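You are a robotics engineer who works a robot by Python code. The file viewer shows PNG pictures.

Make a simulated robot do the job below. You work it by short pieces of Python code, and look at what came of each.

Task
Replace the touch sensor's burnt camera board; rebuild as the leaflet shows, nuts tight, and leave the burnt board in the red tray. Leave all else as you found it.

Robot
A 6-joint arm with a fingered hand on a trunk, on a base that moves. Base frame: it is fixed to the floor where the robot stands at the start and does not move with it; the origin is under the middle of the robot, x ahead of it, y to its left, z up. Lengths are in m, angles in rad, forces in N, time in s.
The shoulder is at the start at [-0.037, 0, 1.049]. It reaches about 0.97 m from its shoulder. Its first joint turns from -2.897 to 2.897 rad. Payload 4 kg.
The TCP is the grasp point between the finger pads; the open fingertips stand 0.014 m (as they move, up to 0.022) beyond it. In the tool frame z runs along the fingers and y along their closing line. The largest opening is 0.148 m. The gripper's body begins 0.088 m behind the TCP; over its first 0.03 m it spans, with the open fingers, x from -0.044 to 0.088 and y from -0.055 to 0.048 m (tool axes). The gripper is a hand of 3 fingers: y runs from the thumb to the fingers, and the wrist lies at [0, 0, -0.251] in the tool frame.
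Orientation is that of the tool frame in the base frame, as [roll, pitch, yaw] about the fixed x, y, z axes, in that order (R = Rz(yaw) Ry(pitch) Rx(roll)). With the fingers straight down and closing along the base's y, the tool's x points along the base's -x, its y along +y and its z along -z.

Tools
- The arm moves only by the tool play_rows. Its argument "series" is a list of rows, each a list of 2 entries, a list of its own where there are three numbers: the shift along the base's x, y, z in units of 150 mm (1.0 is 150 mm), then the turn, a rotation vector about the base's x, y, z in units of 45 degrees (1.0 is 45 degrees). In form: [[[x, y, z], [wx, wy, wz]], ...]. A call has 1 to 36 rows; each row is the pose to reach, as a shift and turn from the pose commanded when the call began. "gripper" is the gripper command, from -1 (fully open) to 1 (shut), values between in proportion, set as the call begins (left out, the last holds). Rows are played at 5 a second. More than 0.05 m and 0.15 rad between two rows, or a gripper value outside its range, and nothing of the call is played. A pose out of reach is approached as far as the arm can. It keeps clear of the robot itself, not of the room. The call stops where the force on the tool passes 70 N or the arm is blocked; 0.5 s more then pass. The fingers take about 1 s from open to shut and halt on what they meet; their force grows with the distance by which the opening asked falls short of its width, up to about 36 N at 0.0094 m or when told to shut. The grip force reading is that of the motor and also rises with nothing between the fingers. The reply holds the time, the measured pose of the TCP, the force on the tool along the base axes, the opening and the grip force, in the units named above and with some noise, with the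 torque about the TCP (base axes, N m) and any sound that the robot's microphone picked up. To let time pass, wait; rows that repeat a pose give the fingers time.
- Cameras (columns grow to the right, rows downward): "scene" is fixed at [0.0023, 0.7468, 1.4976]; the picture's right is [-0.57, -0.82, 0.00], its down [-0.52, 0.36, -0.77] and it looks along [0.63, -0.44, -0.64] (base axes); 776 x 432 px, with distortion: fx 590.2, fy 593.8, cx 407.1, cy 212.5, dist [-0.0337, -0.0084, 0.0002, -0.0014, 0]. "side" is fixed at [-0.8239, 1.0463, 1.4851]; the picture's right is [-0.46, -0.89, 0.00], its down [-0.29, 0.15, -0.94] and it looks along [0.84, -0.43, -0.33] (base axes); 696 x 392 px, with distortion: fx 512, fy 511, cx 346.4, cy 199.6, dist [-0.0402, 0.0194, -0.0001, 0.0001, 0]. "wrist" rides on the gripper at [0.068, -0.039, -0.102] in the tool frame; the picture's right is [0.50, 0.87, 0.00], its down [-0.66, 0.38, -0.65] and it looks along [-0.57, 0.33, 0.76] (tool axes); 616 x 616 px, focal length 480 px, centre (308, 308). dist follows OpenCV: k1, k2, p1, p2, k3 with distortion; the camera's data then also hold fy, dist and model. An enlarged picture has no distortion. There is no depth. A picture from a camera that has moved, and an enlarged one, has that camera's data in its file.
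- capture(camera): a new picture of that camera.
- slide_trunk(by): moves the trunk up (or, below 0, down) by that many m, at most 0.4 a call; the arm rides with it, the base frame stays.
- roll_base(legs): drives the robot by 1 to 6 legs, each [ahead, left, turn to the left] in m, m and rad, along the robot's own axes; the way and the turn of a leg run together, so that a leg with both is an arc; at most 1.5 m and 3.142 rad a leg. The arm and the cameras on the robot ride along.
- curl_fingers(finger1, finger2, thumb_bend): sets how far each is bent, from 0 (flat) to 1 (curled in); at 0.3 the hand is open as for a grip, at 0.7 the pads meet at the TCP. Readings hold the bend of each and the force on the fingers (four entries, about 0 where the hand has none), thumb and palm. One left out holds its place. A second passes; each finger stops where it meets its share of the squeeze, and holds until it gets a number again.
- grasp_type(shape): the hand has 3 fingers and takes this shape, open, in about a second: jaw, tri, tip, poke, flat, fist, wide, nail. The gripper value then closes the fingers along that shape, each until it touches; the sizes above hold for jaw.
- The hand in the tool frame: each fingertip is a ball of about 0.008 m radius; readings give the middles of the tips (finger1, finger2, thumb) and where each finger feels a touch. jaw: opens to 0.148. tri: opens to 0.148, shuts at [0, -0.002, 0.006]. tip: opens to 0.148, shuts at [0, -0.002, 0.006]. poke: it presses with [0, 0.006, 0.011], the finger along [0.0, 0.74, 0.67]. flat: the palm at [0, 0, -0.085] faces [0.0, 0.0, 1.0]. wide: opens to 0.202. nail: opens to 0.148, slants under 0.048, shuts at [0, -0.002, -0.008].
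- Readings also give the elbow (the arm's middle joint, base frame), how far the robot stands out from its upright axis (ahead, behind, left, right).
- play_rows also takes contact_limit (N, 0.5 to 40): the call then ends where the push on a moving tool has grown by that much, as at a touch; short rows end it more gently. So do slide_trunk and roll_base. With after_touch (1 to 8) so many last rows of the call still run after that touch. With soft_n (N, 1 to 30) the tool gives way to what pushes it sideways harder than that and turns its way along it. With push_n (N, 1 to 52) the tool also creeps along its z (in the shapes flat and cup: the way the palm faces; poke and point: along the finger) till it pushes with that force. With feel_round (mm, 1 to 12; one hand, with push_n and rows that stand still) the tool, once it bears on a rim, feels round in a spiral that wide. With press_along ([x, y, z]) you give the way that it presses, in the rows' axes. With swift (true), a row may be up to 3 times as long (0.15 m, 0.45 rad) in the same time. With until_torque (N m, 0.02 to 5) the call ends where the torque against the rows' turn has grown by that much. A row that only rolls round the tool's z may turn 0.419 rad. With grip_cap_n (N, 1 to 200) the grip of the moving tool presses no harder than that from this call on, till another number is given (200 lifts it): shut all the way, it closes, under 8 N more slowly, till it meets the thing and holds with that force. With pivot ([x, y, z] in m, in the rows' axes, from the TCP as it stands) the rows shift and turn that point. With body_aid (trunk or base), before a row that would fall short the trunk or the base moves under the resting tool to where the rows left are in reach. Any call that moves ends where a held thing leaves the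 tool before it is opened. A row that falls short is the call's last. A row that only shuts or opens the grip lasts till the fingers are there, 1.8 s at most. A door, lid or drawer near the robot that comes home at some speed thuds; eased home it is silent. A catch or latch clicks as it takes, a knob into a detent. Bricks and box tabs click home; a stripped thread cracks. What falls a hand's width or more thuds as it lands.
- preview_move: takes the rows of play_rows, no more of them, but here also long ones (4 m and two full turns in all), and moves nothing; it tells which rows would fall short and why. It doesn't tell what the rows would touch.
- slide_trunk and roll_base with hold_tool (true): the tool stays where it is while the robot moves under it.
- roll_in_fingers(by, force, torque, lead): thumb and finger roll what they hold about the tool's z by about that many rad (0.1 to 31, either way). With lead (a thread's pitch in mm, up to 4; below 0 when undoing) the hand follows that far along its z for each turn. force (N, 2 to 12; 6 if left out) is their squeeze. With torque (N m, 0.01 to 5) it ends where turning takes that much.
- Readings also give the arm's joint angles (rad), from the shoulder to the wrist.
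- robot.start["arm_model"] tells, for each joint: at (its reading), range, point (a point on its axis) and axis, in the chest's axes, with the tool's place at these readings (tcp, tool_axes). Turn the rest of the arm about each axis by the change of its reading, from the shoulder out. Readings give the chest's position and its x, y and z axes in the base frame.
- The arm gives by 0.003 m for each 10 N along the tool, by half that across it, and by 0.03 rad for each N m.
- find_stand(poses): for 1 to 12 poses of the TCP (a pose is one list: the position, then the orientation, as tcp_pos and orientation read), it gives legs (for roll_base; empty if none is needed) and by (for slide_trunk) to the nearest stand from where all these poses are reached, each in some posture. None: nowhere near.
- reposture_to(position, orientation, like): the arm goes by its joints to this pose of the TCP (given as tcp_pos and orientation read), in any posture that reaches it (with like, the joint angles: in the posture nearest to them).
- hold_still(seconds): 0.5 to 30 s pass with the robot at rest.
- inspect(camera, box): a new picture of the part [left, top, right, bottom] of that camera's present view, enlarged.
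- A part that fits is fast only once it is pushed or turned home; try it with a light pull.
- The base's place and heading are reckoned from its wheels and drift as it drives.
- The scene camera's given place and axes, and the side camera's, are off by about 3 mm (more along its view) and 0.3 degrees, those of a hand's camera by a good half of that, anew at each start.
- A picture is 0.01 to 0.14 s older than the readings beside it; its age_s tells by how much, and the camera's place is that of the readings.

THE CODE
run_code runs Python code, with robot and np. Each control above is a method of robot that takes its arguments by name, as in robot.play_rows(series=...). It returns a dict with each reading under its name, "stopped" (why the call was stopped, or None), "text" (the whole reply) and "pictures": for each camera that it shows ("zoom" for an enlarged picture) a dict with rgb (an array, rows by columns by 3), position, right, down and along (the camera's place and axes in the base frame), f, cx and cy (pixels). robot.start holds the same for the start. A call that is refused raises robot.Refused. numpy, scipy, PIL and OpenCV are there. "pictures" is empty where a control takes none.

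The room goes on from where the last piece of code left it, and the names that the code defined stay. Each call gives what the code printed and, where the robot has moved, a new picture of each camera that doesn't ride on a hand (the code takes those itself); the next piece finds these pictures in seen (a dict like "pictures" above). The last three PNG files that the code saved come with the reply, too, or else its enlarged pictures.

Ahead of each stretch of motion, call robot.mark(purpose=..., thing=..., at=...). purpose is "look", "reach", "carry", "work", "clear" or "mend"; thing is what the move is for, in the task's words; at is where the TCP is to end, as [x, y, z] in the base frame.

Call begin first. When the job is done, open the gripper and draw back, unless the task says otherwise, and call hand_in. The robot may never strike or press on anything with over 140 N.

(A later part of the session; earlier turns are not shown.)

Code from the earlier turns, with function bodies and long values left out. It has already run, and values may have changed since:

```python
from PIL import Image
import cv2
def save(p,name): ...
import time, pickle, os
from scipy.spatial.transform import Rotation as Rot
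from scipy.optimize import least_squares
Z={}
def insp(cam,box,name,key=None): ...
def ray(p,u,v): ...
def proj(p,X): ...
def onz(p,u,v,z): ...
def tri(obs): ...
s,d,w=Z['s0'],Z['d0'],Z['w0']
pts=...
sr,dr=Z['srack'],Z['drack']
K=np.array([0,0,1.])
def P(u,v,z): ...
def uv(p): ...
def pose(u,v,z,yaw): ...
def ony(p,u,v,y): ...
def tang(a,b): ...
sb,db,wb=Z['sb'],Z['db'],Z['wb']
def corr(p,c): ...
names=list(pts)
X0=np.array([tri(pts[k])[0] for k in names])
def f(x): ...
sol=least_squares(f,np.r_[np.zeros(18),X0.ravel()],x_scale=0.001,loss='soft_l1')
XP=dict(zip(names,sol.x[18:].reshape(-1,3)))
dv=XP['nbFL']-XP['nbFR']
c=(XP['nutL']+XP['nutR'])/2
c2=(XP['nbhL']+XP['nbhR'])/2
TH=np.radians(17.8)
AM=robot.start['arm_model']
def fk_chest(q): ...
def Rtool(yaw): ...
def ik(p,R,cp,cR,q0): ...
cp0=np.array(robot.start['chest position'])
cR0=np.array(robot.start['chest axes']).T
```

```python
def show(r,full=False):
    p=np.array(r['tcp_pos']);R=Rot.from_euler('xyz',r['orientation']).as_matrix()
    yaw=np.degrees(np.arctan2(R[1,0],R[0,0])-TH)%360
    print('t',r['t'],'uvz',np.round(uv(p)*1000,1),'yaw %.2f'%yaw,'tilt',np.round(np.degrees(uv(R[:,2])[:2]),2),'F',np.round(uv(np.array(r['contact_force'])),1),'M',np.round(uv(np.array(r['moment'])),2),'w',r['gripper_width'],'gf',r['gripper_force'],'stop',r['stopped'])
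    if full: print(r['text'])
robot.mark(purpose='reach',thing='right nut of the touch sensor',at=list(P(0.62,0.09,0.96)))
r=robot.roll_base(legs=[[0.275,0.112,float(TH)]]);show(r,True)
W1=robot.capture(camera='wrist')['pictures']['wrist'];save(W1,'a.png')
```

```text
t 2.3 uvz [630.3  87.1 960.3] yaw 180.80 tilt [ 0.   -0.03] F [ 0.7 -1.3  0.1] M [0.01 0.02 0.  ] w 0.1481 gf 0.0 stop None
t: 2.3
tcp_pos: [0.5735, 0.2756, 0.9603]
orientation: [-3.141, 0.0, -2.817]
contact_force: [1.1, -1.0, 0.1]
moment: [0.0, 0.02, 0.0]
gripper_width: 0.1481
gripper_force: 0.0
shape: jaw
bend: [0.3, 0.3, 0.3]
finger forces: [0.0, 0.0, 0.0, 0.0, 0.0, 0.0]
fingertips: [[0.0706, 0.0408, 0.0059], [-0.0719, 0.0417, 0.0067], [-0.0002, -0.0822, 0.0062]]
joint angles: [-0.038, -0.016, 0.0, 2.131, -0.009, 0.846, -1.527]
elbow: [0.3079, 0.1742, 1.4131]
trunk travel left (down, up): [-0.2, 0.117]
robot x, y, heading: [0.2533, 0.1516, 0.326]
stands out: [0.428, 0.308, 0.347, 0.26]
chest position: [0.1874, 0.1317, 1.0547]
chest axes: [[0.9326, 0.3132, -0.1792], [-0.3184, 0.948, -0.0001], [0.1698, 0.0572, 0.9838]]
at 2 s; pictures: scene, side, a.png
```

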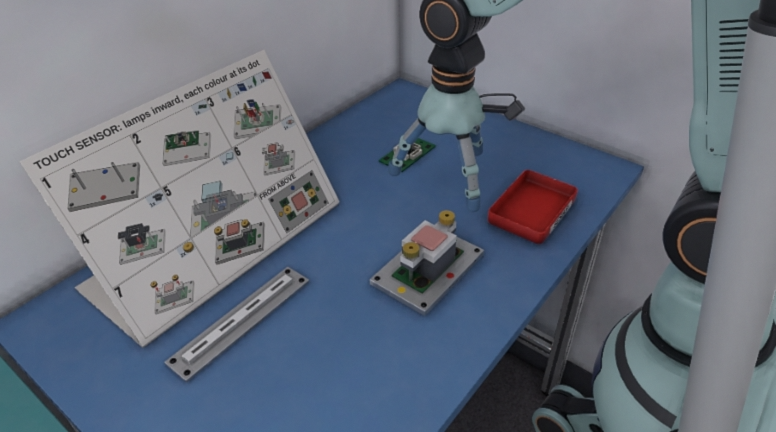

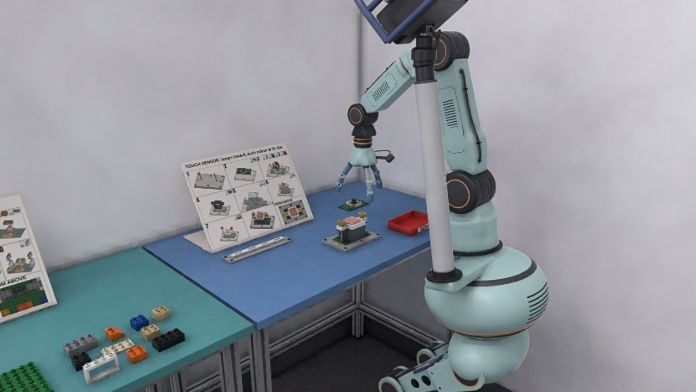

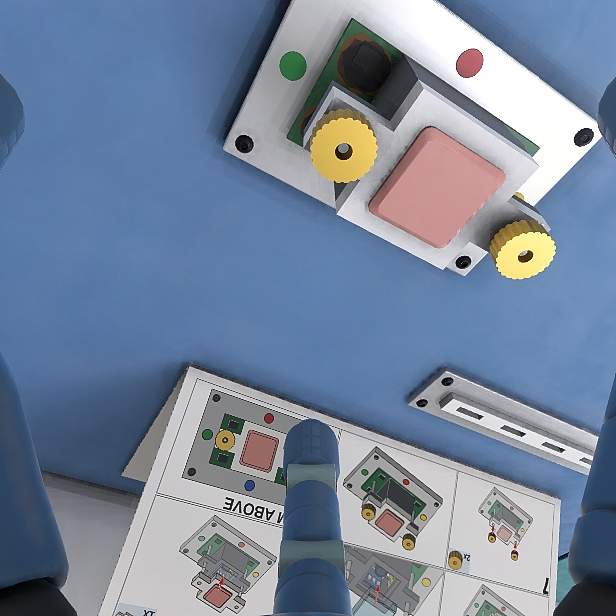

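```python
L=[robot.capture(camera='wrist') for i in range(8)]
print(L[0].keys()); print(L[0]['text'])
for r in L:
    p=r['pictures']['wrist'];print(p['position'],p['right'],p['along'],p['age_s'])
insp('wrist',[215,0,435,220],'a.png','w1a')
insp('wrist',[400,30,616,290],'b.png','w1b')
insp('scene',[380,60,540,220],'c.png','hand1');
```

```text
dict_keys(['stopped', 'text', 'taken', 'pictures'])
taken
[0.521  0.2183 1.0618] [-0.7492  0.6624 -0.0008] [ 0.4334  0.4893 -0.7568] 0.11
[0.521  0.2183 1.0618] [-0.7492  0.6624 -0.0008] [ 0.4334  0.4893 -0.7568] 0.11
[0.521  0.2183 1.0618] [-0.7492  0.6624 -0.0008] [ 0.4334  0.4893 -0.7568] 0.11
[0.521  0.2183 1.0618] [-0.7492  0.6624 -0.0008] [ 0.4334  0.4893 -0.7568] 0.11
[0.521  0.2183 1.0618] [-0.7492  0.6624 -0.0008] [ 0.4334  0.4893 -0.7568] 0.11
[0.521  0.2183 1.0618] [-0.7492  0.6624 -0.0008] [ 0.4334  0.4893 -0.7568] 0.11
[0.521  0.2183 1.0618] [-0.7492  0.6624 -0.0008] [ 0.4334  0.4893 -0.7568] 0.11
[0.521  0.2183 1.0618] [-0.7492  0.6624 -0.0008] [ 0.4334  0.4893 -0.7568] 0.11
at 2 s; pictures: a.png, b.png, c.png
```

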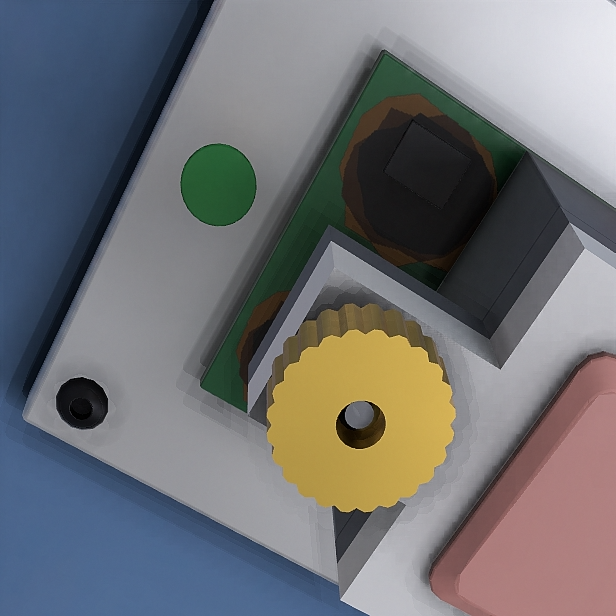

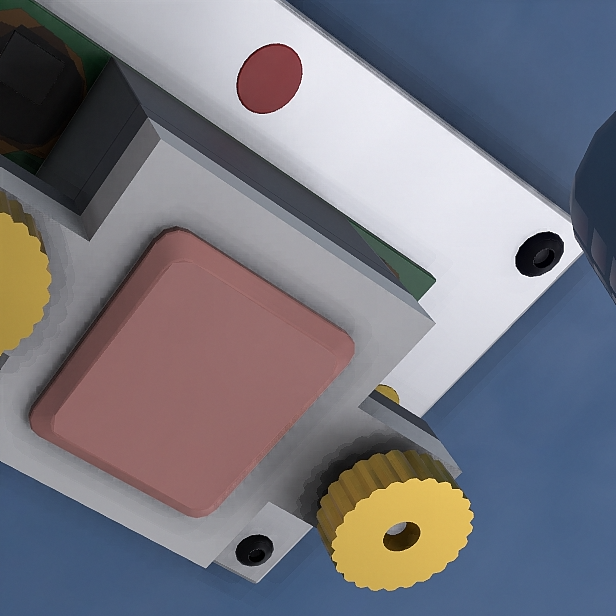

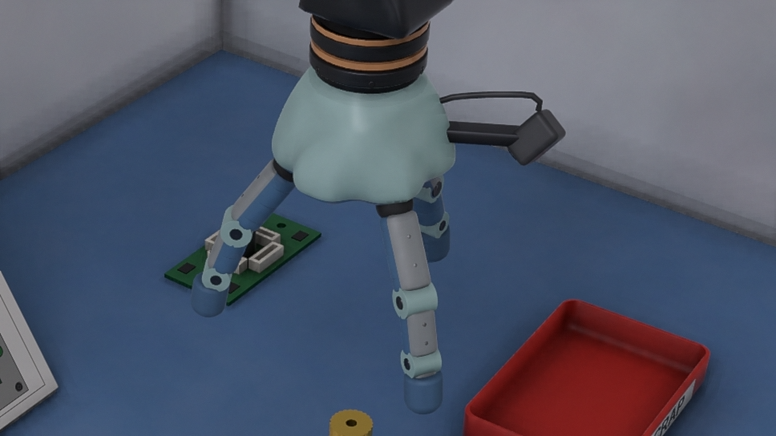

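```python
def TR(r): return np.array(r['tcp_pos']),Rot.from_euler('xyz',r['orientation']).as_matrix()
def camR(p): return np.stack([p['right'],p['down'],p['along']],1)
r1=dict(tcp_pos=[0.5735, 0.2756, 0.9603],orientation=[-3.141, 0.0, -2.817])
for r,p in [(robot.start,Z['w0']),(r1,Z['w1a'])]:
    t,R=TR(r);print(R.T@(p['position']-t)); print(R.T@camR(p))
a,b=Z['w1a'],Z['w1b']
o1={'green':(a,218.5,185),'scrBR':(a,81,407),'nutR':(a,360.5,424.5),'red':(b,269.5,78.5),'scrFL':(b,542,256),'scrBL':(b,256,551),'nutL':(b,401.5,536),'covFL':(b,435,322),'covFR':(b,159,139),'covBL':(b,208,568),'covBR':(a,340,600),'brdFR':(a,385,52),'brdBR':(a,200,385)}
for k,o in o1.items():
    zz=XP[k][2] if k in XP else dict(scrBR=.818,brdBR=.8203)[k]
    print(k,np.round(uv(onz(*o,zz))*1000,1), np.round(uv(XP[k])*1000,1) if k in XP else '')
```

```text
[ 0.0696 -0.0387 -0.103 ]
[[ 0.4988 -0.6554 -0.5671]
 [ 0.8667  0.3778  0.3257]
 [ 0.0007 -0.654   0.7565]]
[ 0.068  -0.0376 -0.1015]
[[ 0.4988 -0.6557 -0.5668]
 [ 0.8667  0.3775  0.326 ]
 [ 0.0003 -0.6538  0.7566]]
green [619.2  73.7 816.9] [618.4  70.  816.9]
scrBR [665.   70.3 818. ] 
nutR [618.6  97.1 888.5] [618.3  93.8 888.5]
red [575.8 144.2 816.8] [575.5 141.7 816.8]
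scrFL [571.9 219.5 817.7] [572.8 217.4 817.7]
scrBL [662.3 220.2 818. ] [664.  217.7 818. ]
nutL [617.3 191.2 888.6] [618.2 189.7 888.6]
covFL [587.2 174.3 873.2] [587.4 172.1 873.2]
covFR [588.2 113.2 873.6] [587.8 110.7 873.6]
covBL [648.  175.7 873.4] [649.1 172.4 873.4]
covBR [649.  114.3 873.4] [648.8 110.6 873.4]
brdFR [588.5  86.2 820.4] [587.9  82.9 820.4]
brdBR [649.2  87.  820.3]
at 2 s; pictures: none, as the robot has not moved
```

```python
print(W1['position'],W1['along'])
r=robot.grasp_type(shape='tip');show(r,True)
p=robot.capture(camera='wrist')['pictures']['wrist'];t,R=TR(r);print(p['position'],p['along'],R.T@(p['position']-t))
time.sleep(0.3)
p=robot.capture(camera='wrist')['pictures']['wrist'];print(p['position'],p['along'],R.T@(p['position']-t))
pp,RR=fk_chest(r['joint angles']);print(np.array(r['chest position'])+np.array(r['chest axes']).T@pp)
save(p,'a.png')
```

```text
[0.521  0.2183 1.0618] [ 0.4334  0.4893 -0.7568]
t 3.2 uvz [630.4  87.3 960.4] yaw 180.80 tilt [ 0.   -0.03] F [-0.4  0.6  0. ] M [-0.01  0.   -0.01] w 0.1481 gf 0.1 stop None
t: 3.2
tcp_pos: [0.5735, 0.2758, 0.9604]
orientation: [-3.141, 0.0, -2.817]
contact_force: [-0.6, 0.4, 0.0]
moment: [-0.01, 0.0, -0.01]
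gripper_width: 0.1481
gripper_force: 0.1
shape: tip
bend: [0.3, 0.3, 0.3]
finger forces: [0.0, 0.1, 0.0, 0.0, 0.1, 0.0]
fingertips: [[0.0706, 0.0408, 0.0059], [-0.0719, 0.0417, 0.0067], [-0.0002, -0.0822, 0.0062]]
joint angles: [-0.038, -0.016, 0.0, 2.131, -0.009, 0.846, -1.527]
elbow: [0.3079, 0.1742, 1.4131]
trunk travel left (down, up): [-0.2, 0.117]
robot x, y, heading: [0.2537, 0.152, 0.326]
stands out: [0.428, 0.309, 0.347, 0.26]
chest position: [0.1875, 0.1318, 1.0547]
chest axes: [[0.9326, 0.3134, -0.1789], [-0.3186, 0.9479, 0.0], [0.1696, 0.057, 0.9839]]
[0.5211 0.2185 1.0619] [ 0.4334  0.4896 -0.7566] [ 0.0679 -0.0377 -0.1015]
[0.5211 0.2185 1.0619] [ 0.4334  0.4896 -0.7566] [ 0.0679 -0.0377 -0.1015]
[0.574  0.2756 0.9615]
at 3 s; pictures: scene, side, a.png
```

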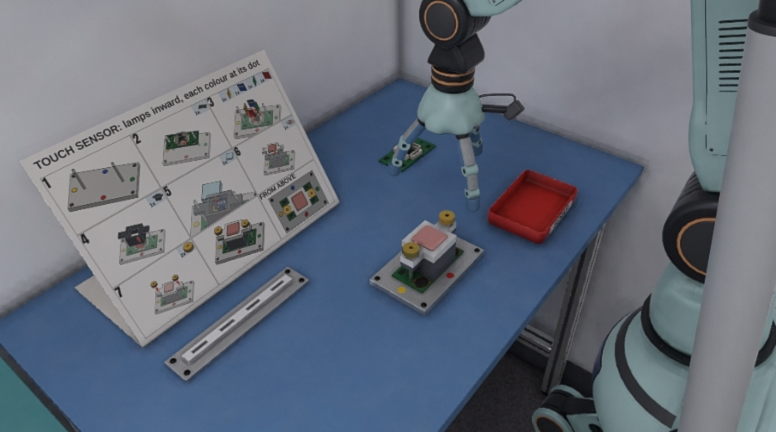

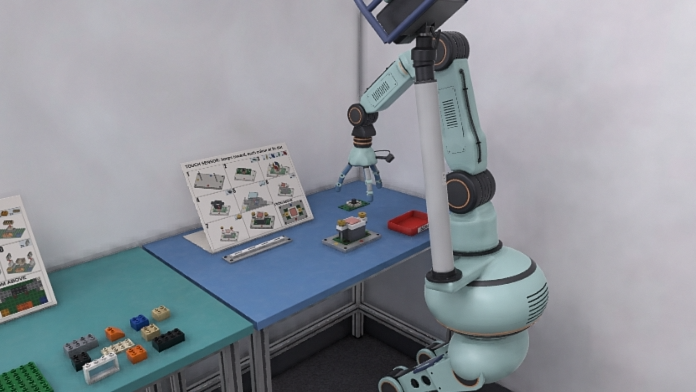

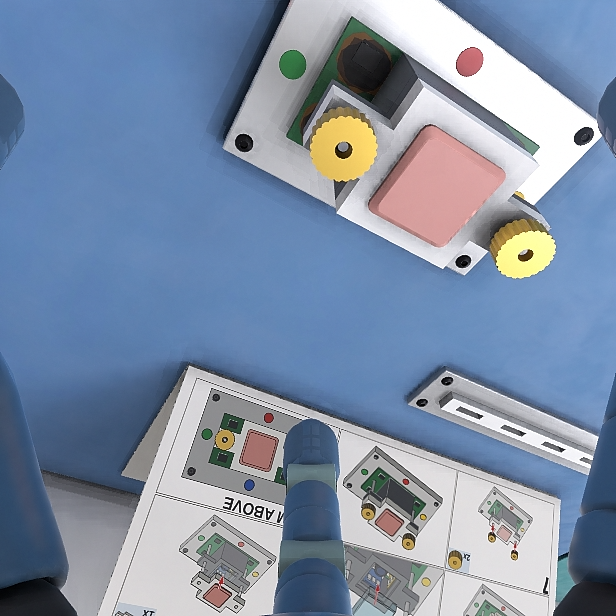

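```python
ST={'r':r}
def cur():
    t,R=TR(ST['r']); return t,R
def curq():
    t,R=cur(); y=np.degrees(np.arctan2(R[1,0],R[0,0])-TH)
    y=(y+80)%360-80   # -80..280
    return np.r_[uv(t)*1000,y]
def gval(w): return float(np.clip(1-2*w/148.,-1,1))
def Rq(q): return Rtool(q[3])
def mkpath(wps,rad=25,step=36,ystep=8.0,ease=True,endstep=None,start=None):
    W=[curq() if start is None else np.array(start,float)]+[np.array(w,float) for w in wps]
    pts=[W[0]]
    for i in range(1,len(W)-1):
        a,b,c=W[i-1],W[i],W[i+1]
        la=max(np.linalg.norm((b-a)[:3]),1e-6);lc=max(np.linalg.norm((c-b)[:3]),1e-6)
        p0=b+(a-b)*min(.5,rad/la);p1=b+(c-b)*min(.5,rad/lc)
        for s_ in np.linspace(0,1,12): pts.append((1-s_)**2*p0+2*s_*(1-s_)*b+s_*s_*p1)
    pts.append(W[-1]);pts=np.array(pts)
    d=np.diff(pts,axis=0);c=np.maximum(np.linalg.norm(d[:,:3],axis=1)/step,np.abs(d[:,3])/ystep)+1e-9
    S=np.r_[0,np.cumsum(c)];T=S[-1]
    if ease:
        # trapezoid: speed ramps over about two rows at both ends
        n=max(2,int(np.ceil(T+1.5)));k=np.arange(n)
        sp=np.minimum(1,np.minimum((k+1)/2.2,(n-k)/2.8))
        while sp.sum()<T: 
            n+=1;k=np.arange(n);sp=np.minimum(1,np.minimum((k+1)/2.2,(n-k)/2.8))
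        ss=np.cumsum(sp)/sp.sum()*T
    else:
        n=max(1,int(np.ceil(T-1e-6)));ss=np.arange(1,n+1)/n*T
    return np.stack([np.interp(ss,S,pts[:,j]) for j in range(4)],1)
def torows(Q,level=True,base=None):
    t,R=cur(); q0=curq() if base is None else np.array(base,float); rows=[]
    Rlev=Rq(curq())@R.T if level else np.eye(3)
    lv=Rot.from_matrix(Rlev).as_rotvec();n=len(Q)
    for i,q in enumerate(Q):
        sh=P(*((q[:3]-q0[:3])/1000))
        Rt=Rot.from_rotvec(K*np.radians(q[3]-q0[3]))*Rot.from_rotvec(lv*(i+1)/n)
        rows.append([[float(x) for x in sh/0.15],[float(x) for x in Rt.as_rotvec()/(np.pi/4)]])
    return rows
LOG=[]
def play(Q,w=None,level=True,base=None,full=False,**kw):
    rows=torows(Q,level,base)
    if w is not None: kw['gripper']=gval(w)
    r=robot.play_rows(series=rows,**kw); ST['r']=r; LOG.append(r['text']); show(r,full); 
    extra=[l for l in r['text'].split('\n') if l.split(':')[0] not in KNOWN]
    if extra and not full: print('   ',extra)
    return r
KNOWN={l.split(':')[0] for l in r['text'].split('\n')}
def go(wps,w=None,rad=25,step=36,ystep=8.0,ease=True,**kw):
    return play(mkpath(wps,rad,step,ystep,ease),w,**kw)
def mark(purpose,thing,q): robot.mark(purpose=purpose,thing=thing,at=[float(x) for x in P(*(np.array(q[:3])/1000))])
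def wcap(name=None,key=None):
    p=robot.capture(camera='wrist')['pictures']['wrist'];p['cam']='wrist';p['tool']=cur()
    if name: save(p,name)
    if key: Z[key]=p
    ST['w']=p
    return p
def wz(c,half,name=None,key=None):
    # enlarged wrist picture round the point c (u,v,z in mm) or pixel
    p=ST['w']; px=proj(p,P(*(np.array(c)/1000))) if len(c)==3 else np.array(c,float)
    px=np.clip(px,half,616-half)
    z=insp('wrist',[px[0]-half,px[1]-half,px[0]+half,px[1]+half],name,key);z['tool']=cur();return z
def fz(cam,c,half,name=None,key=None):
    p=Z['sfull' if cam=='scene' else 'dfull'];px=proj(p,P(*(np.array(c)/1000)))
    return insp(cam,[px[0]-half*1.78,px[1]-half,px[0]+half*1.78,px[1]+half],name,key)
wcap();wz((343,150),60,None,'w2R');wz((525,254),60,None,'w2L');wz((292,64),55,None,'w2g');wz((469,62),55,None,'w2r')
mark('reach','right nut',(618.6,97,891))
r=go([(620,95.5,935,180),(618.6,97,914,180)],w=38,step=20,full=True)
wcap('a.png');wz((618.6,97,888.5),70,'b.png','w3R');fz('scene',(618.6,110,900),45,'c.png');
```

```text
t 4.7 uvz [619.6  96.  913.5] yaw 180.34 tilt [ 0.06 -0.09] F [ 0.6  0.3 -0.6] M [-0.01  0.   -0.03] w 0.0718 gf 0.0 stop None
t: 4.7
tcp_pos: [0.5606, 0.2808, 0.9135]
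orientation: [-3.14, 0.001, -2.825]
contact_force: [0.5, 0.5, -0.6]
moment: [-0.01, 0.0, -0.03]
gripper_width: 0.0718
gripper_force: 0.0
shape: tip
bend: [0.53, 0.53, 0.48]
finger forces: [0.0, 0.0, 0.0, 0.1, 0.0, 0.0]
fingertips: [[0.0335, 0.0186, 0.0061], [-0.0333, 0.0189, 0.0049], [0.0001, -0.0491, 0.0055]]
joint angles: [-0.068, 0.045, 0.0, 2.22, -0.019, 0.696, -1.482]
elbow: [0.3284, 0.1811, 1.4047]
joints allow a turn about the tool's z of: [4.363, -1.396]
trunk travel left (down, up): [-0.2, 0.117]
robot x, y, heading: [0.2537, 0.1519, 0.326]
stands out: [0.402, 0.309, 0.347, 0.26]
chest position: [0.1875, 0.1317, 1.0547]
chest axes: [[0.9326, 0.3135, -0.1789], [-0.3186, 0.9479, 0.0], [0.1696, 0.057, 0.9839]]
at 5 s; pictures: scene, side, a.png, b.png, c.png
```

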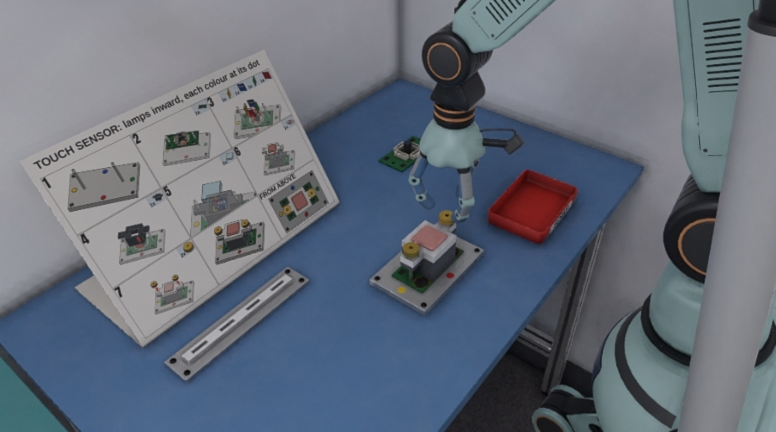

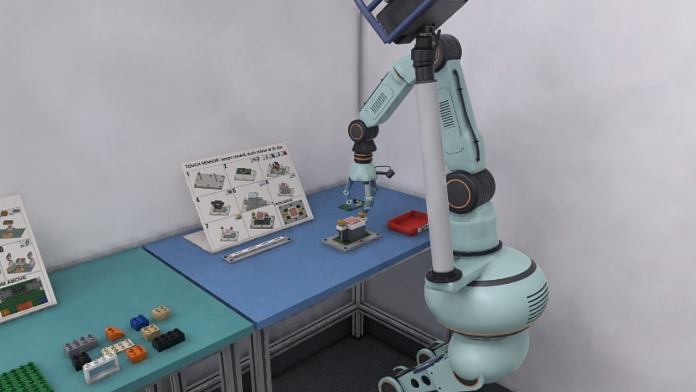

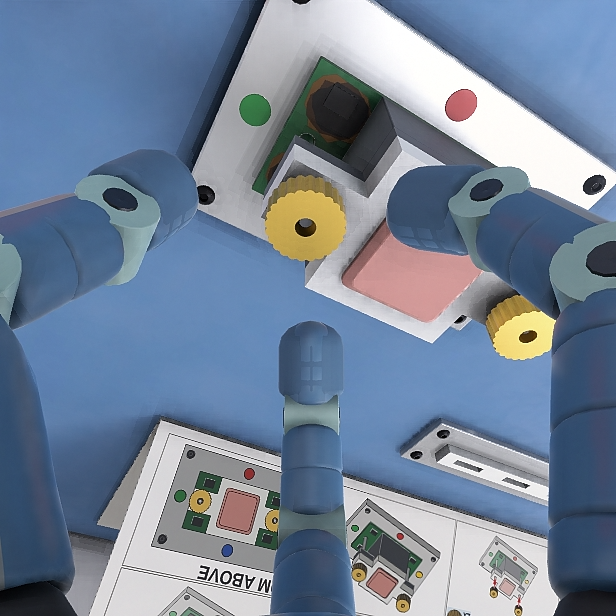

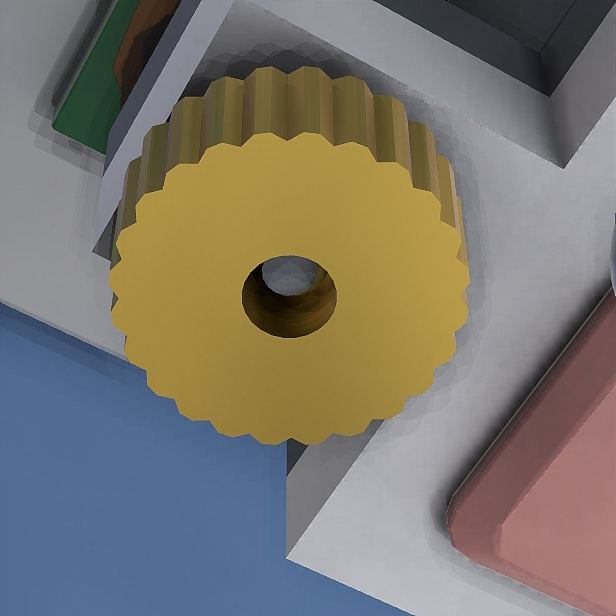

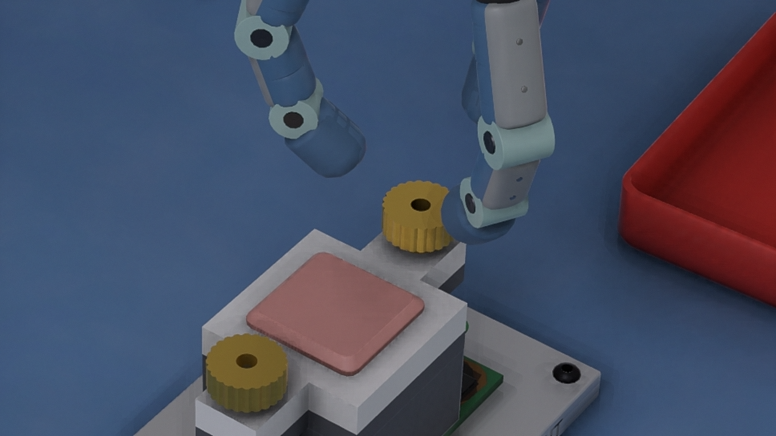

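```python
p=wcap('a.png');print(p['position'],Z['w3R']['position'])
z=wz((618.6,97,888.5),70,'b.png','w4R')
save(Z['w2R'],'c.png')
```

```text
[0.5079 0.223  1.0152] [0.5079 0.223  1.0152]
at 5 s; pictures: a.png, b.png, c.png
```

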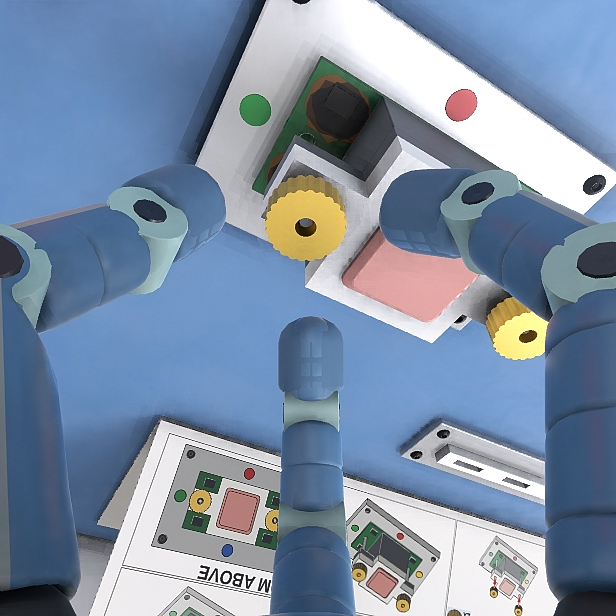

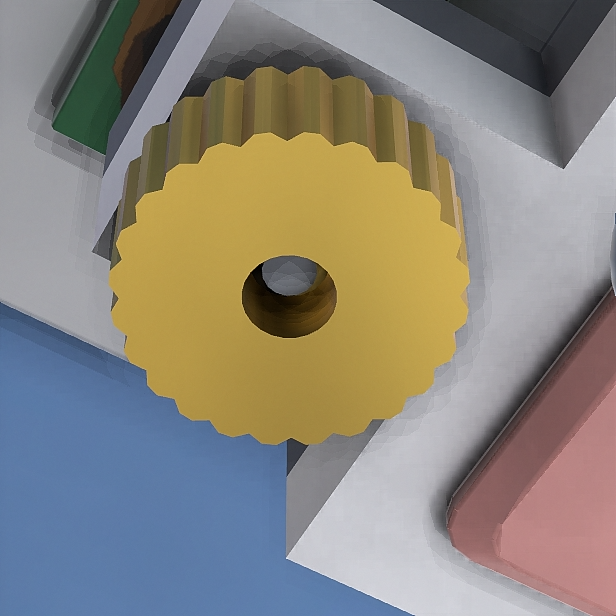

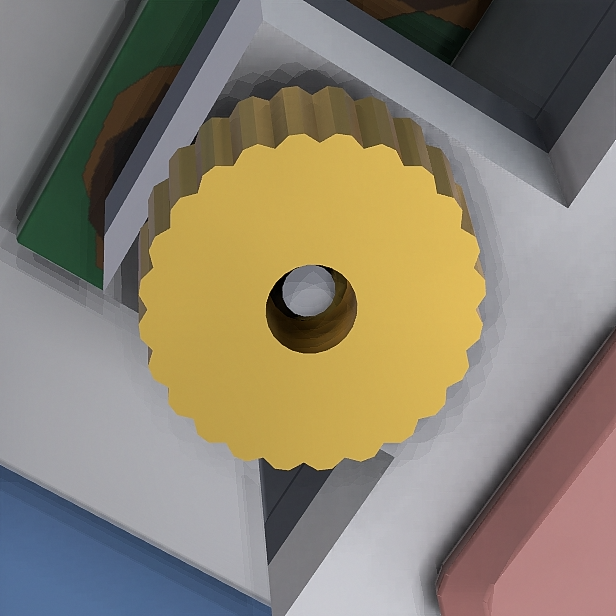

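```python
def mm(X): return np.round(uv(X)*1000,2)
X,e=tri([(Z['w2R'],311.5,309),(Z['w4R'],289.5,296.5)]);print(mm(X),e)
print('nut dia',np.linalg.norm(onz(Z['w4R'],108,290,X[2])-onz(Z['w4R'],471,290,X[2])),'hole',np.linalg.norm(onz(Z['w4R'],242,296,X[2])-onz(Z['w4R'],337,296,X[2])))
X2,e=tri([(Z['w2R'],308.5,290),(Z['w4R'],288,271)]);print('stud top',mm(X2),e)
X2,e=tri([(Z['w2R'],568,208),(Z['w4R'],564,168)]);print('cover inner corner',mm(X2),e)
def ellip(p,mask_fn,seed):
    m=mask_fn(p['rgb'].astype(int)).astype(np.uint8)
    n,lab=cv2.connectedComponents(m);l=lab[int(seed[1]),int(seed[0])]
    if l==0: return None
    cs,_=cv2.findContours((lab==l).astype(np.uint8),cv2.RETR_EXTERNAL,cv2.CHAIN_APPROX_NONE)
    c=max(cs,key=len);return cv2.fitEllipse(c),c[:,0,:].astype(float)
green=lambda a:(a[...,1]-a[...,0]>40)&(a[...,1]-a[...,2]>25)
red=lambda a:(a[...,0]-a[...,1]>45)&(a[...,0]-a[...,2]>45)
zg=wz((254,110),55,None,'w4g');zr=wz((461,105),55,None,'w4r')
for k,fn in (('g',green),('r',red)):
    e2=ellip(Z['w2'+k],fn,(308,308))[0];e4=ellip(Z['w4'+k],fn,(308,308))[0]
    X2,e=tri([(Z['w2'+k],*e2[0]),(Z['w4'+k],*e4[0])]);print(k,e2,e4,mm(X2),e)
```

```text
[618.28  96.05 888.75] [0.82 0.82]
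nut dia 0.025025223331287903 hole 0.006563321148818886
stud top [618.17  95.88 885.69] [0.85 0.85]
cover inner corner [606.87 113.17 872.28] [0.86 0.86]
g ((311.8860168457031, 311.22003173828125), (148.33236694335938, 162.8125457763672), 173.95045471191406) ((314.52642822265625, 307.7197570800781), (169.22518920898438, 182.82948303222656), 146.5137176513672) [617.26  72.09 823.37] [0.73 0.73]
r ((312.6418151855469, 306.9315185546875), (139.6897430419922, 175.91970825195312), 36.03670883178711) ((310.530029296875, 308.27362060546875), (160.82139587402344, 198.0301513671875), 42.54387283325195) [576.29 145.98 809.9 ] [0.84 0.84]
at 5 s; pictures: 066_zoom.png, 067_zoom.png
```

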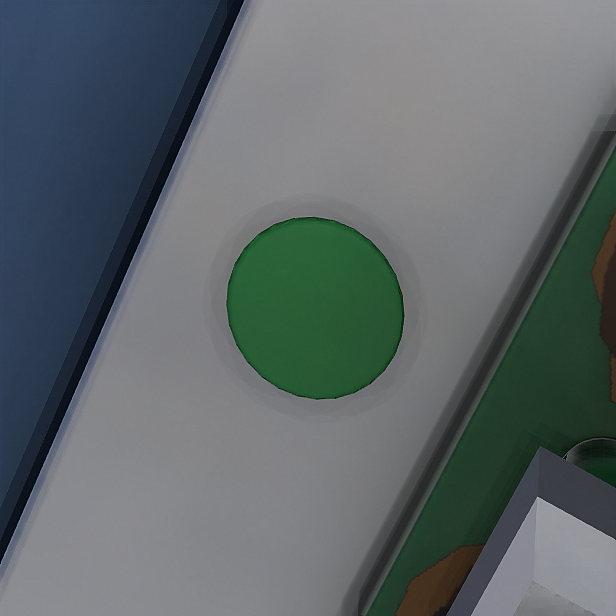

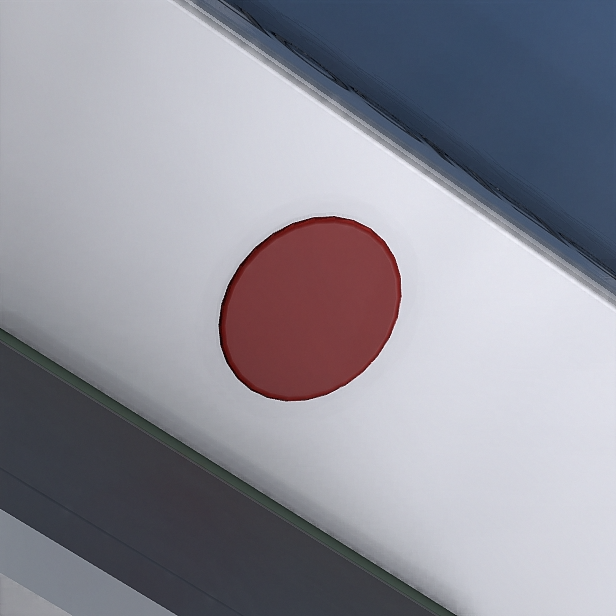

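```python
t,R=cur();p=Z['w4R'];print(R.T@(p['position']-t));print(R.T@camR(p))
r=ST['r'];pp,RR=fk_chest(r['joint angles']);print('fk',np.array(r['chest position'])+np.array(r['chest axes']).T@pp,t)
for k,zz in (('g',.8169),('r',.8169)):
    fn=dict(g=green,r=red)[k]
    for v in('w2','w4'):
        e=ellip(Z[v+k],fn,(308,308))[0];print(k,v,mm(onz(Z[v+k],*e[0],zz)))
print(mm(onz(Z['w2R'],311.5,309,.8886)),mm(onz(Z['w4R'],289.5,296.5,.8886)),mm(onz(Z['w1a'],360.5,424.5,.8886)))
print(mm(Z['w1a']['position']),mm(Z['w2R']['position']),mm(Z['w4R']['position']))
insp('scene',[380,60,540,220],'c.png','hand2');save(Z['hand1'],'b.png')
```

```text
[ 0.068  -0.0387 -0.1017]
[[ 0.5006 -0.656  -0.5647]
 [ 0.8657  0.3784  0.3278]
 [-0.0013 -0.6529  0.7573]]
fk [0.5597 0.2815 0.9147] [0.5606 0.2808 0.9135]
g w2 [618.93  73.45 816.9 ]
g w4 [619.26  71.86 816.9 ]
r w2 [575.55 144.05 816.9 ]
r w4 [575.81 142.18 816.9 ]
[618.3   96.94 888.6 ] [618.35  95.25 888.6 ] [618.53  97.02 888.6 ]
[ 562.79   48.58 1061.8 ] [ 562.95   48.74 1061.9 ] [ 551.76   57.06 1015.2 ]
at 5 s; pictures: c.png, b.png
```

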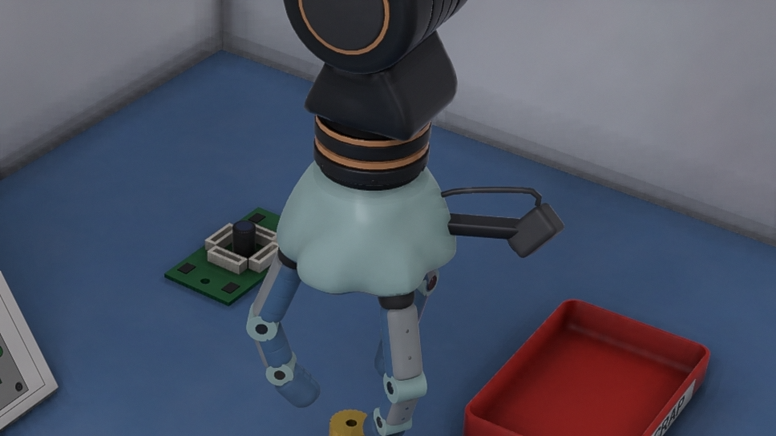

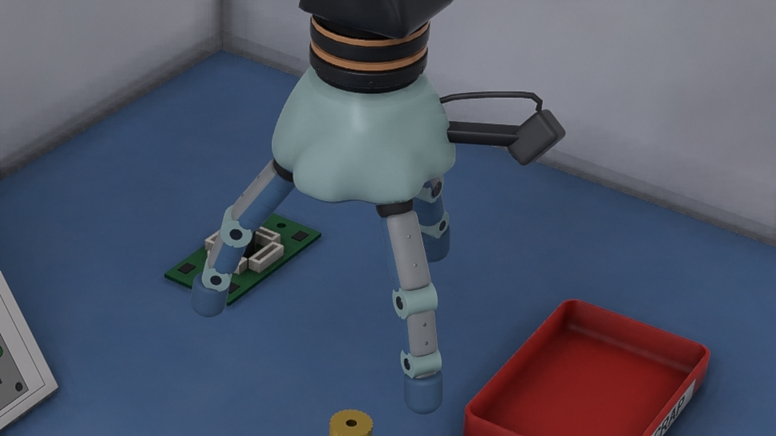

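```python
q=curq()
r=go([(q[0]-0.3,q[1]-2.2,891.2,180)],w=30,step=10,full=True)
wcap('a.png');wz((312,300),110,'b.png','w5R');fz('scene',(618.6,105,890),35,'c.png');
```

```text
t 6.4 uvz [619.2  94.5 890.8] yaw 179.77 tilt [-0.06 -0.03] F [-0.2 -1.   0.2] M [0.   0.   0.05] w 0.0303 gf 0.2 stop None
t: 6.4
tcp_pos: [0.5607, 0.2793, 0.8908]
orientation: [-3.141, -0.001, -2.835]
contact_force: [0.1, -1.0, 0.2]
moment: [0.0, 0.0, 0.05]
gripper_width: 0.0303
gripper_force: 0.2
shape: tip
bend: [0.62, 0.62, 0.62]
finger forces: [0.0, 0.3, 0.0, 0.1, 0.1, 0.1]
fingertips: [[0.02, 0.0121, 0.0058], [-0.0198, 0.0122, 0.0061], [-0.0002, -0.0225, 0.0056]]
joint angles: [-0.061, 0.089, 0.0, 2.241, -0.017, 0.632, -1.478]
elbow: [0.3447, 0.1876, 1.3995]
joints allow a turn about the tool's z of: [4.363, -1.396]
trunk travel left (down, up): [-0.2, 0.117]
robot x, y, heading: [0.2537, 0.1519, 0.326]
stands out: [0.394, 0.309, 0.347, 0.26]
chest position: [0.1875, 0.1318, 1.0547]
chest axes: [[0.9326, 0.3134, -0.1789], [-0.3186, 0.9479, 0.0], [0.1695, 0.057, 0.9839]]
at 6 s; pictures: scene, side, a.png, b.png, c.png
```

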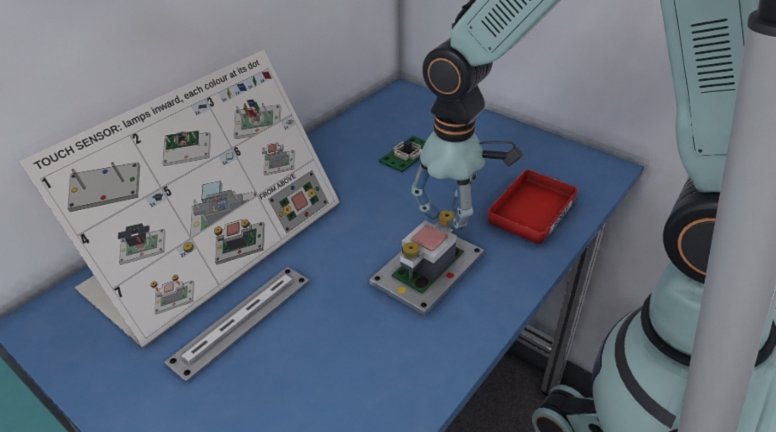

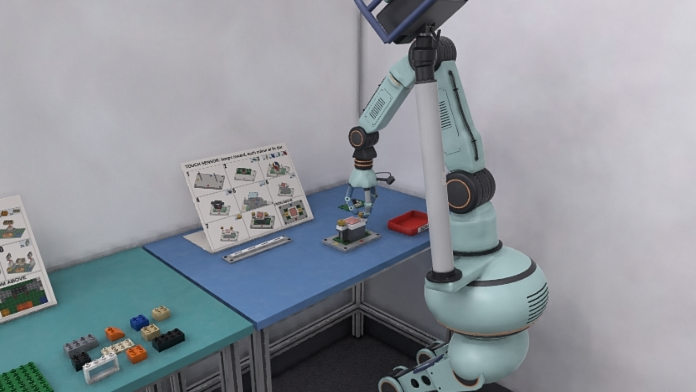

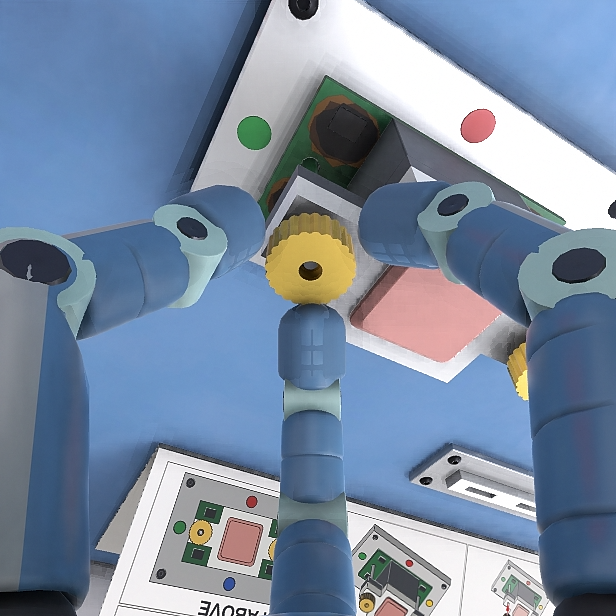

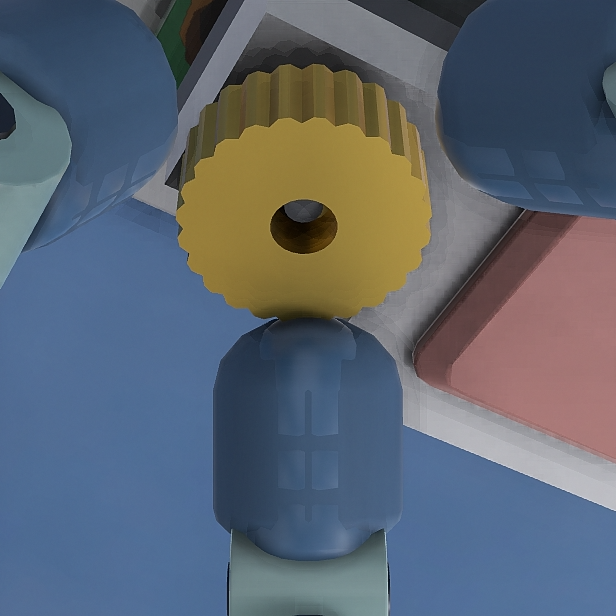

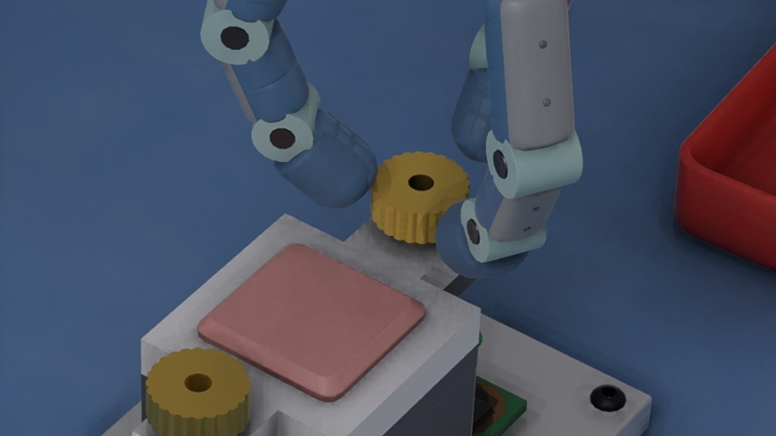

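```python
mark('work','right nut: undo it',(619,95,893))
r=robot.roll_in_fingers(by=-6.28,force=8,lead=-1.0);ST['r']=r;show(r,True)
wcap('a.png');wz((312,300),110,'b.png','w6R');fz('scene',(618.6,105,890),35,'c.png','s6');
```

```text
t 19.3 uvz [621.8  88.4 897.4] yaw 59.49 tilt [-0.04 -0.24] F [-0.2 -4.8 -0.5] M [-0.07  0.01  0.  ] w 0.0098 gf 8.3 stop the grip shut on nothing
t: 19.3
tcp_pos: [0.565, 0.2742, 0.8974]
orientation: [3.14, 0.004, 1.349]
contact_force: [1.3, -4.6, -0.5]
mean force: [1.18, -3.63, 1.1]
moment: [-0.07, -0.01, 0.0]
gripper_width: 0.0098
gripper_force: 8.3
shape: tip
bend: [0.72, 0.7, 0.67]
finger forces: [0.0, 6.7, 0.0, 0.0, 0.0, 0.0]
fingertips: [[0.0063, 0.0033, 0.0016], [-0.0072, 0.0036, 0.0061], [-0.0002, -0.008, 0.0034]]
touch: [-, [-0.0038, 0.0031, 0.0104], -]
joint angles: [-0.051, 0.082, 0.0, 2.229, -0.019, 0.651, 0.611]
elbow: [0.34, 0.1883, 1.4015]
trunk travel left (down, up): [-0.2, 0.117]
robot x, y, heading: [0.2537, 0.1519, 0.326]
stands out: [0.388, 0.309, 0.347, 0.26]
chest position: [0.1876, 0.1314, 1.0547]
chest axes: [[0.9326, 0.3135, -0.1789], [-0.3186, 0.9479, 0.0004], [0.1697, 0.0566, 0.9839]]
fingers rolled: -1.047
strokes: 1
stopped: the grip shut on nothing
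at 20 s; pictures: scene, side, a.png, b.png, c.png
```

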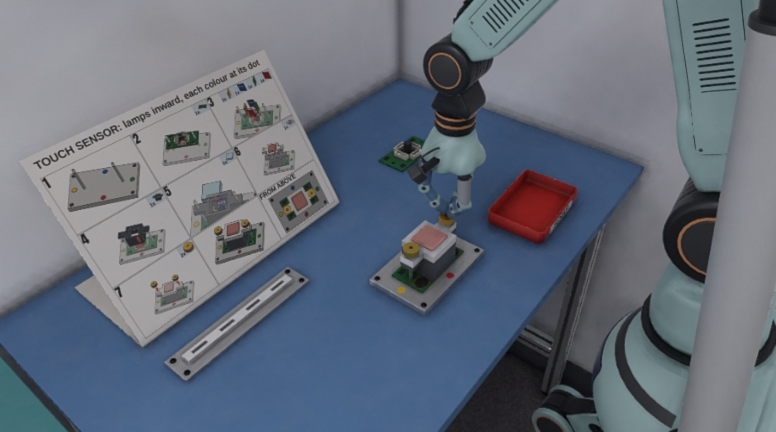

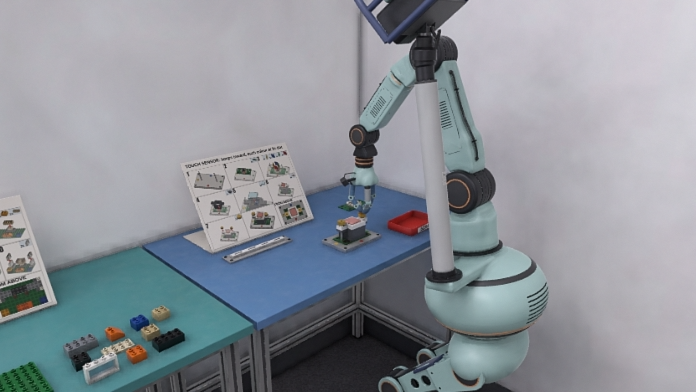

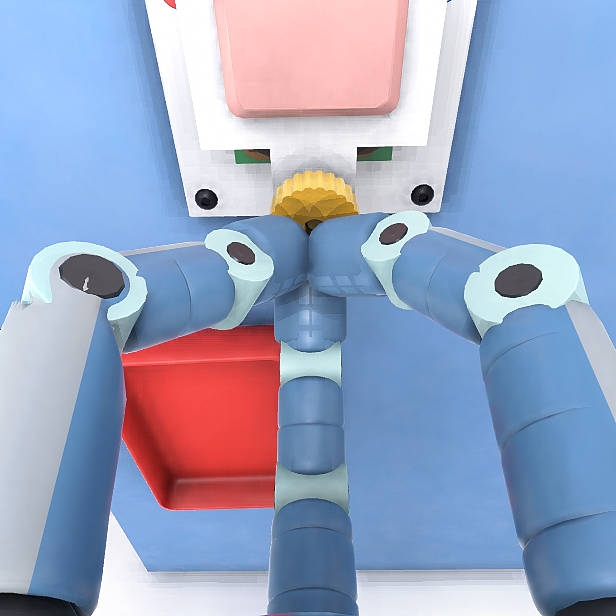

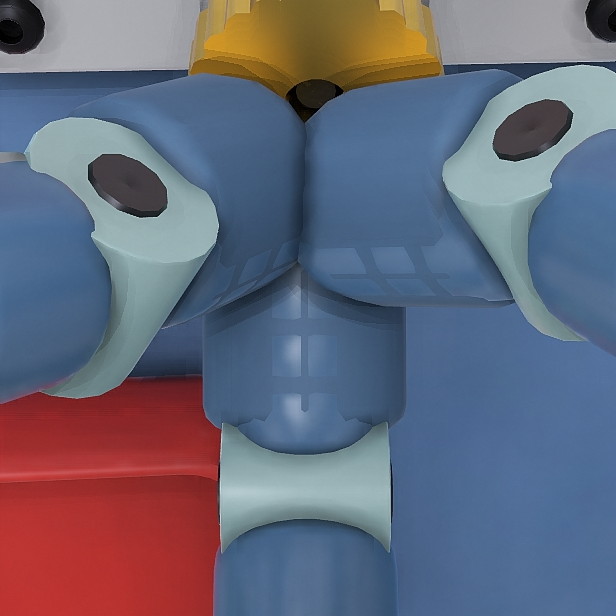

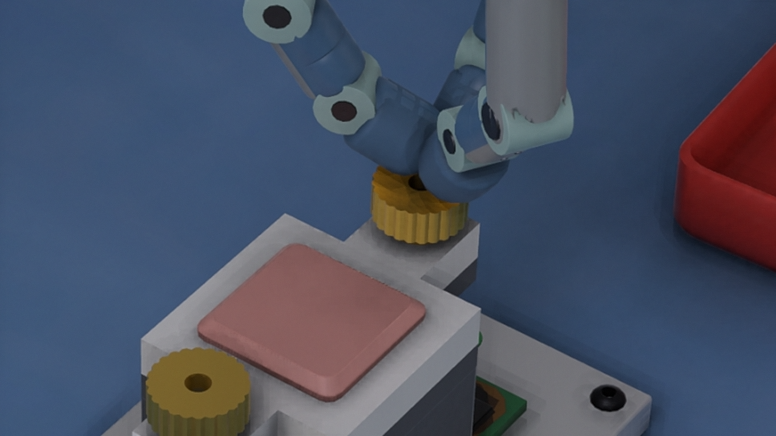

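```python
print(sorted(os.listdir('.'))[-25:])
wcap();t,R=cur();p=ST['w'];print(R.T@(p['position']-t));print(R.T@camR(p))
wz((235,130),105,'a.png','w6a');wz((385,120),105,'b.png','w6b');
```

```text
['.link', '.mark', '.new', '.shown', 'a.png', 'b.png', 'c.png', 'now.json', 'pics', 'printed.txt']
[ 0.0689 -0.0407 -0.1028]
[[ 0.4998 -0.6567 -0.5648]
 [ 0.8661  0.3789  0.326 ]
 [-0.0001 -0.6521  0.7581]]
at 20 s; pictures: a.png, b.png
```

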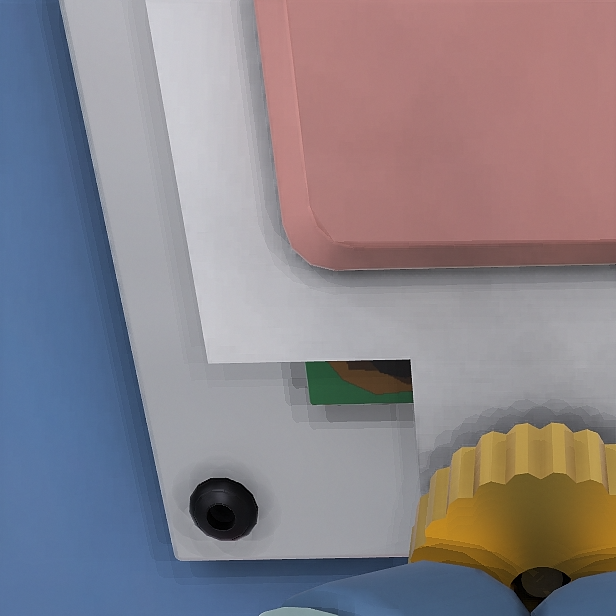

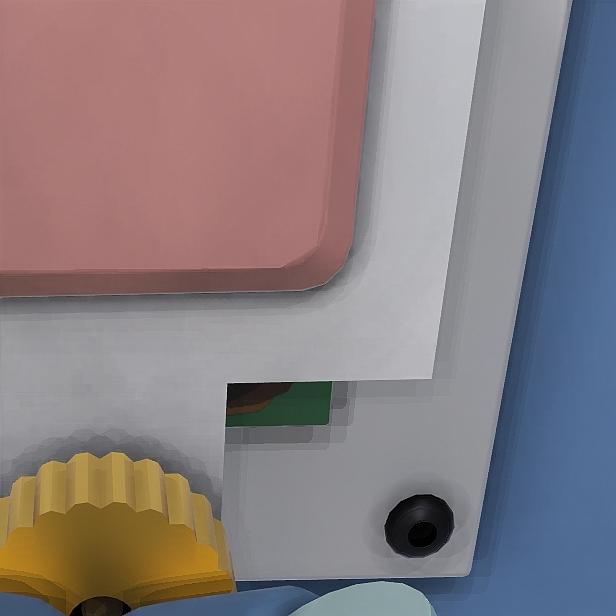

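```python
save(Z['w5R'],'a.png')
print({k:(Z[k]['position'],Z[k]['f']) for k in Z if k[0]=='w'})
print(sorted(os.listdir('pics'))[-16:])
im=Image.open('pics/'+sorted(os.listdir('pics'))[-1]);print(im.info)
```

```text
{'w0': (array([ 0.2758, -0.025 ,  1.0635]), 1231.1), 'wb': (array([ 0.2758, -0.025 ,  1.0635]), 2462.3), 'w1a': (array([0.521 , 0.2183, 1.0618]), 1343.1), 'w1b': (array([0.521 , 0.2183, 1.0618]), 1136.4), 'w2R': (array([0.5211, 0.2185, 1.0619]), 2462.3), 'w2L': (array([0.5211, 0.2185, 1.0619]), 2462.3), 'w2g': (array([0.5211, 0.2185, 1.0619]), 2686.1), 'w2r': (array([0.5211, 0.2185, 1.0619]), 2686.1), 'w3R': (array([0.5079, 0.223 , 1.0152]), 2110.5), 'w4R': (array([0.5079, 0.223 , 1.0152]), 2110.5), 'w4g': (array([0.5079, 0.223 , 1.0152]), 2686.1), 'w4r': (array([0.5079, 0.223 , 1.0152]), 2686.1), 'w5R': (array([0.5075, 0.2222, 0.9951]), 1343.1), 'w6R': (array([0.5404, 0.3508, 0.9999]), 1343.1), 'w6a': (array([0.5404, 0.3508, 0.9999]), 1407.0), 'w6b': (array([0.5404, 0.3508, 0.9999]), 1407.0)}
['075_wrist.json', '075_wrist.png', '076_zoom.json', '076_zoom.png', '077_zoom.json', '077_zoom.png', '078_scene.json', '078_scene.png', '078_side.json', '078_side.png', '079_wrist.json', '079_wrist.png', '080_zoom.json', '080_zoom.png', '081_zoom.json', '081_zoom.png']
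{}
at 20 s; pictures: a.png
```

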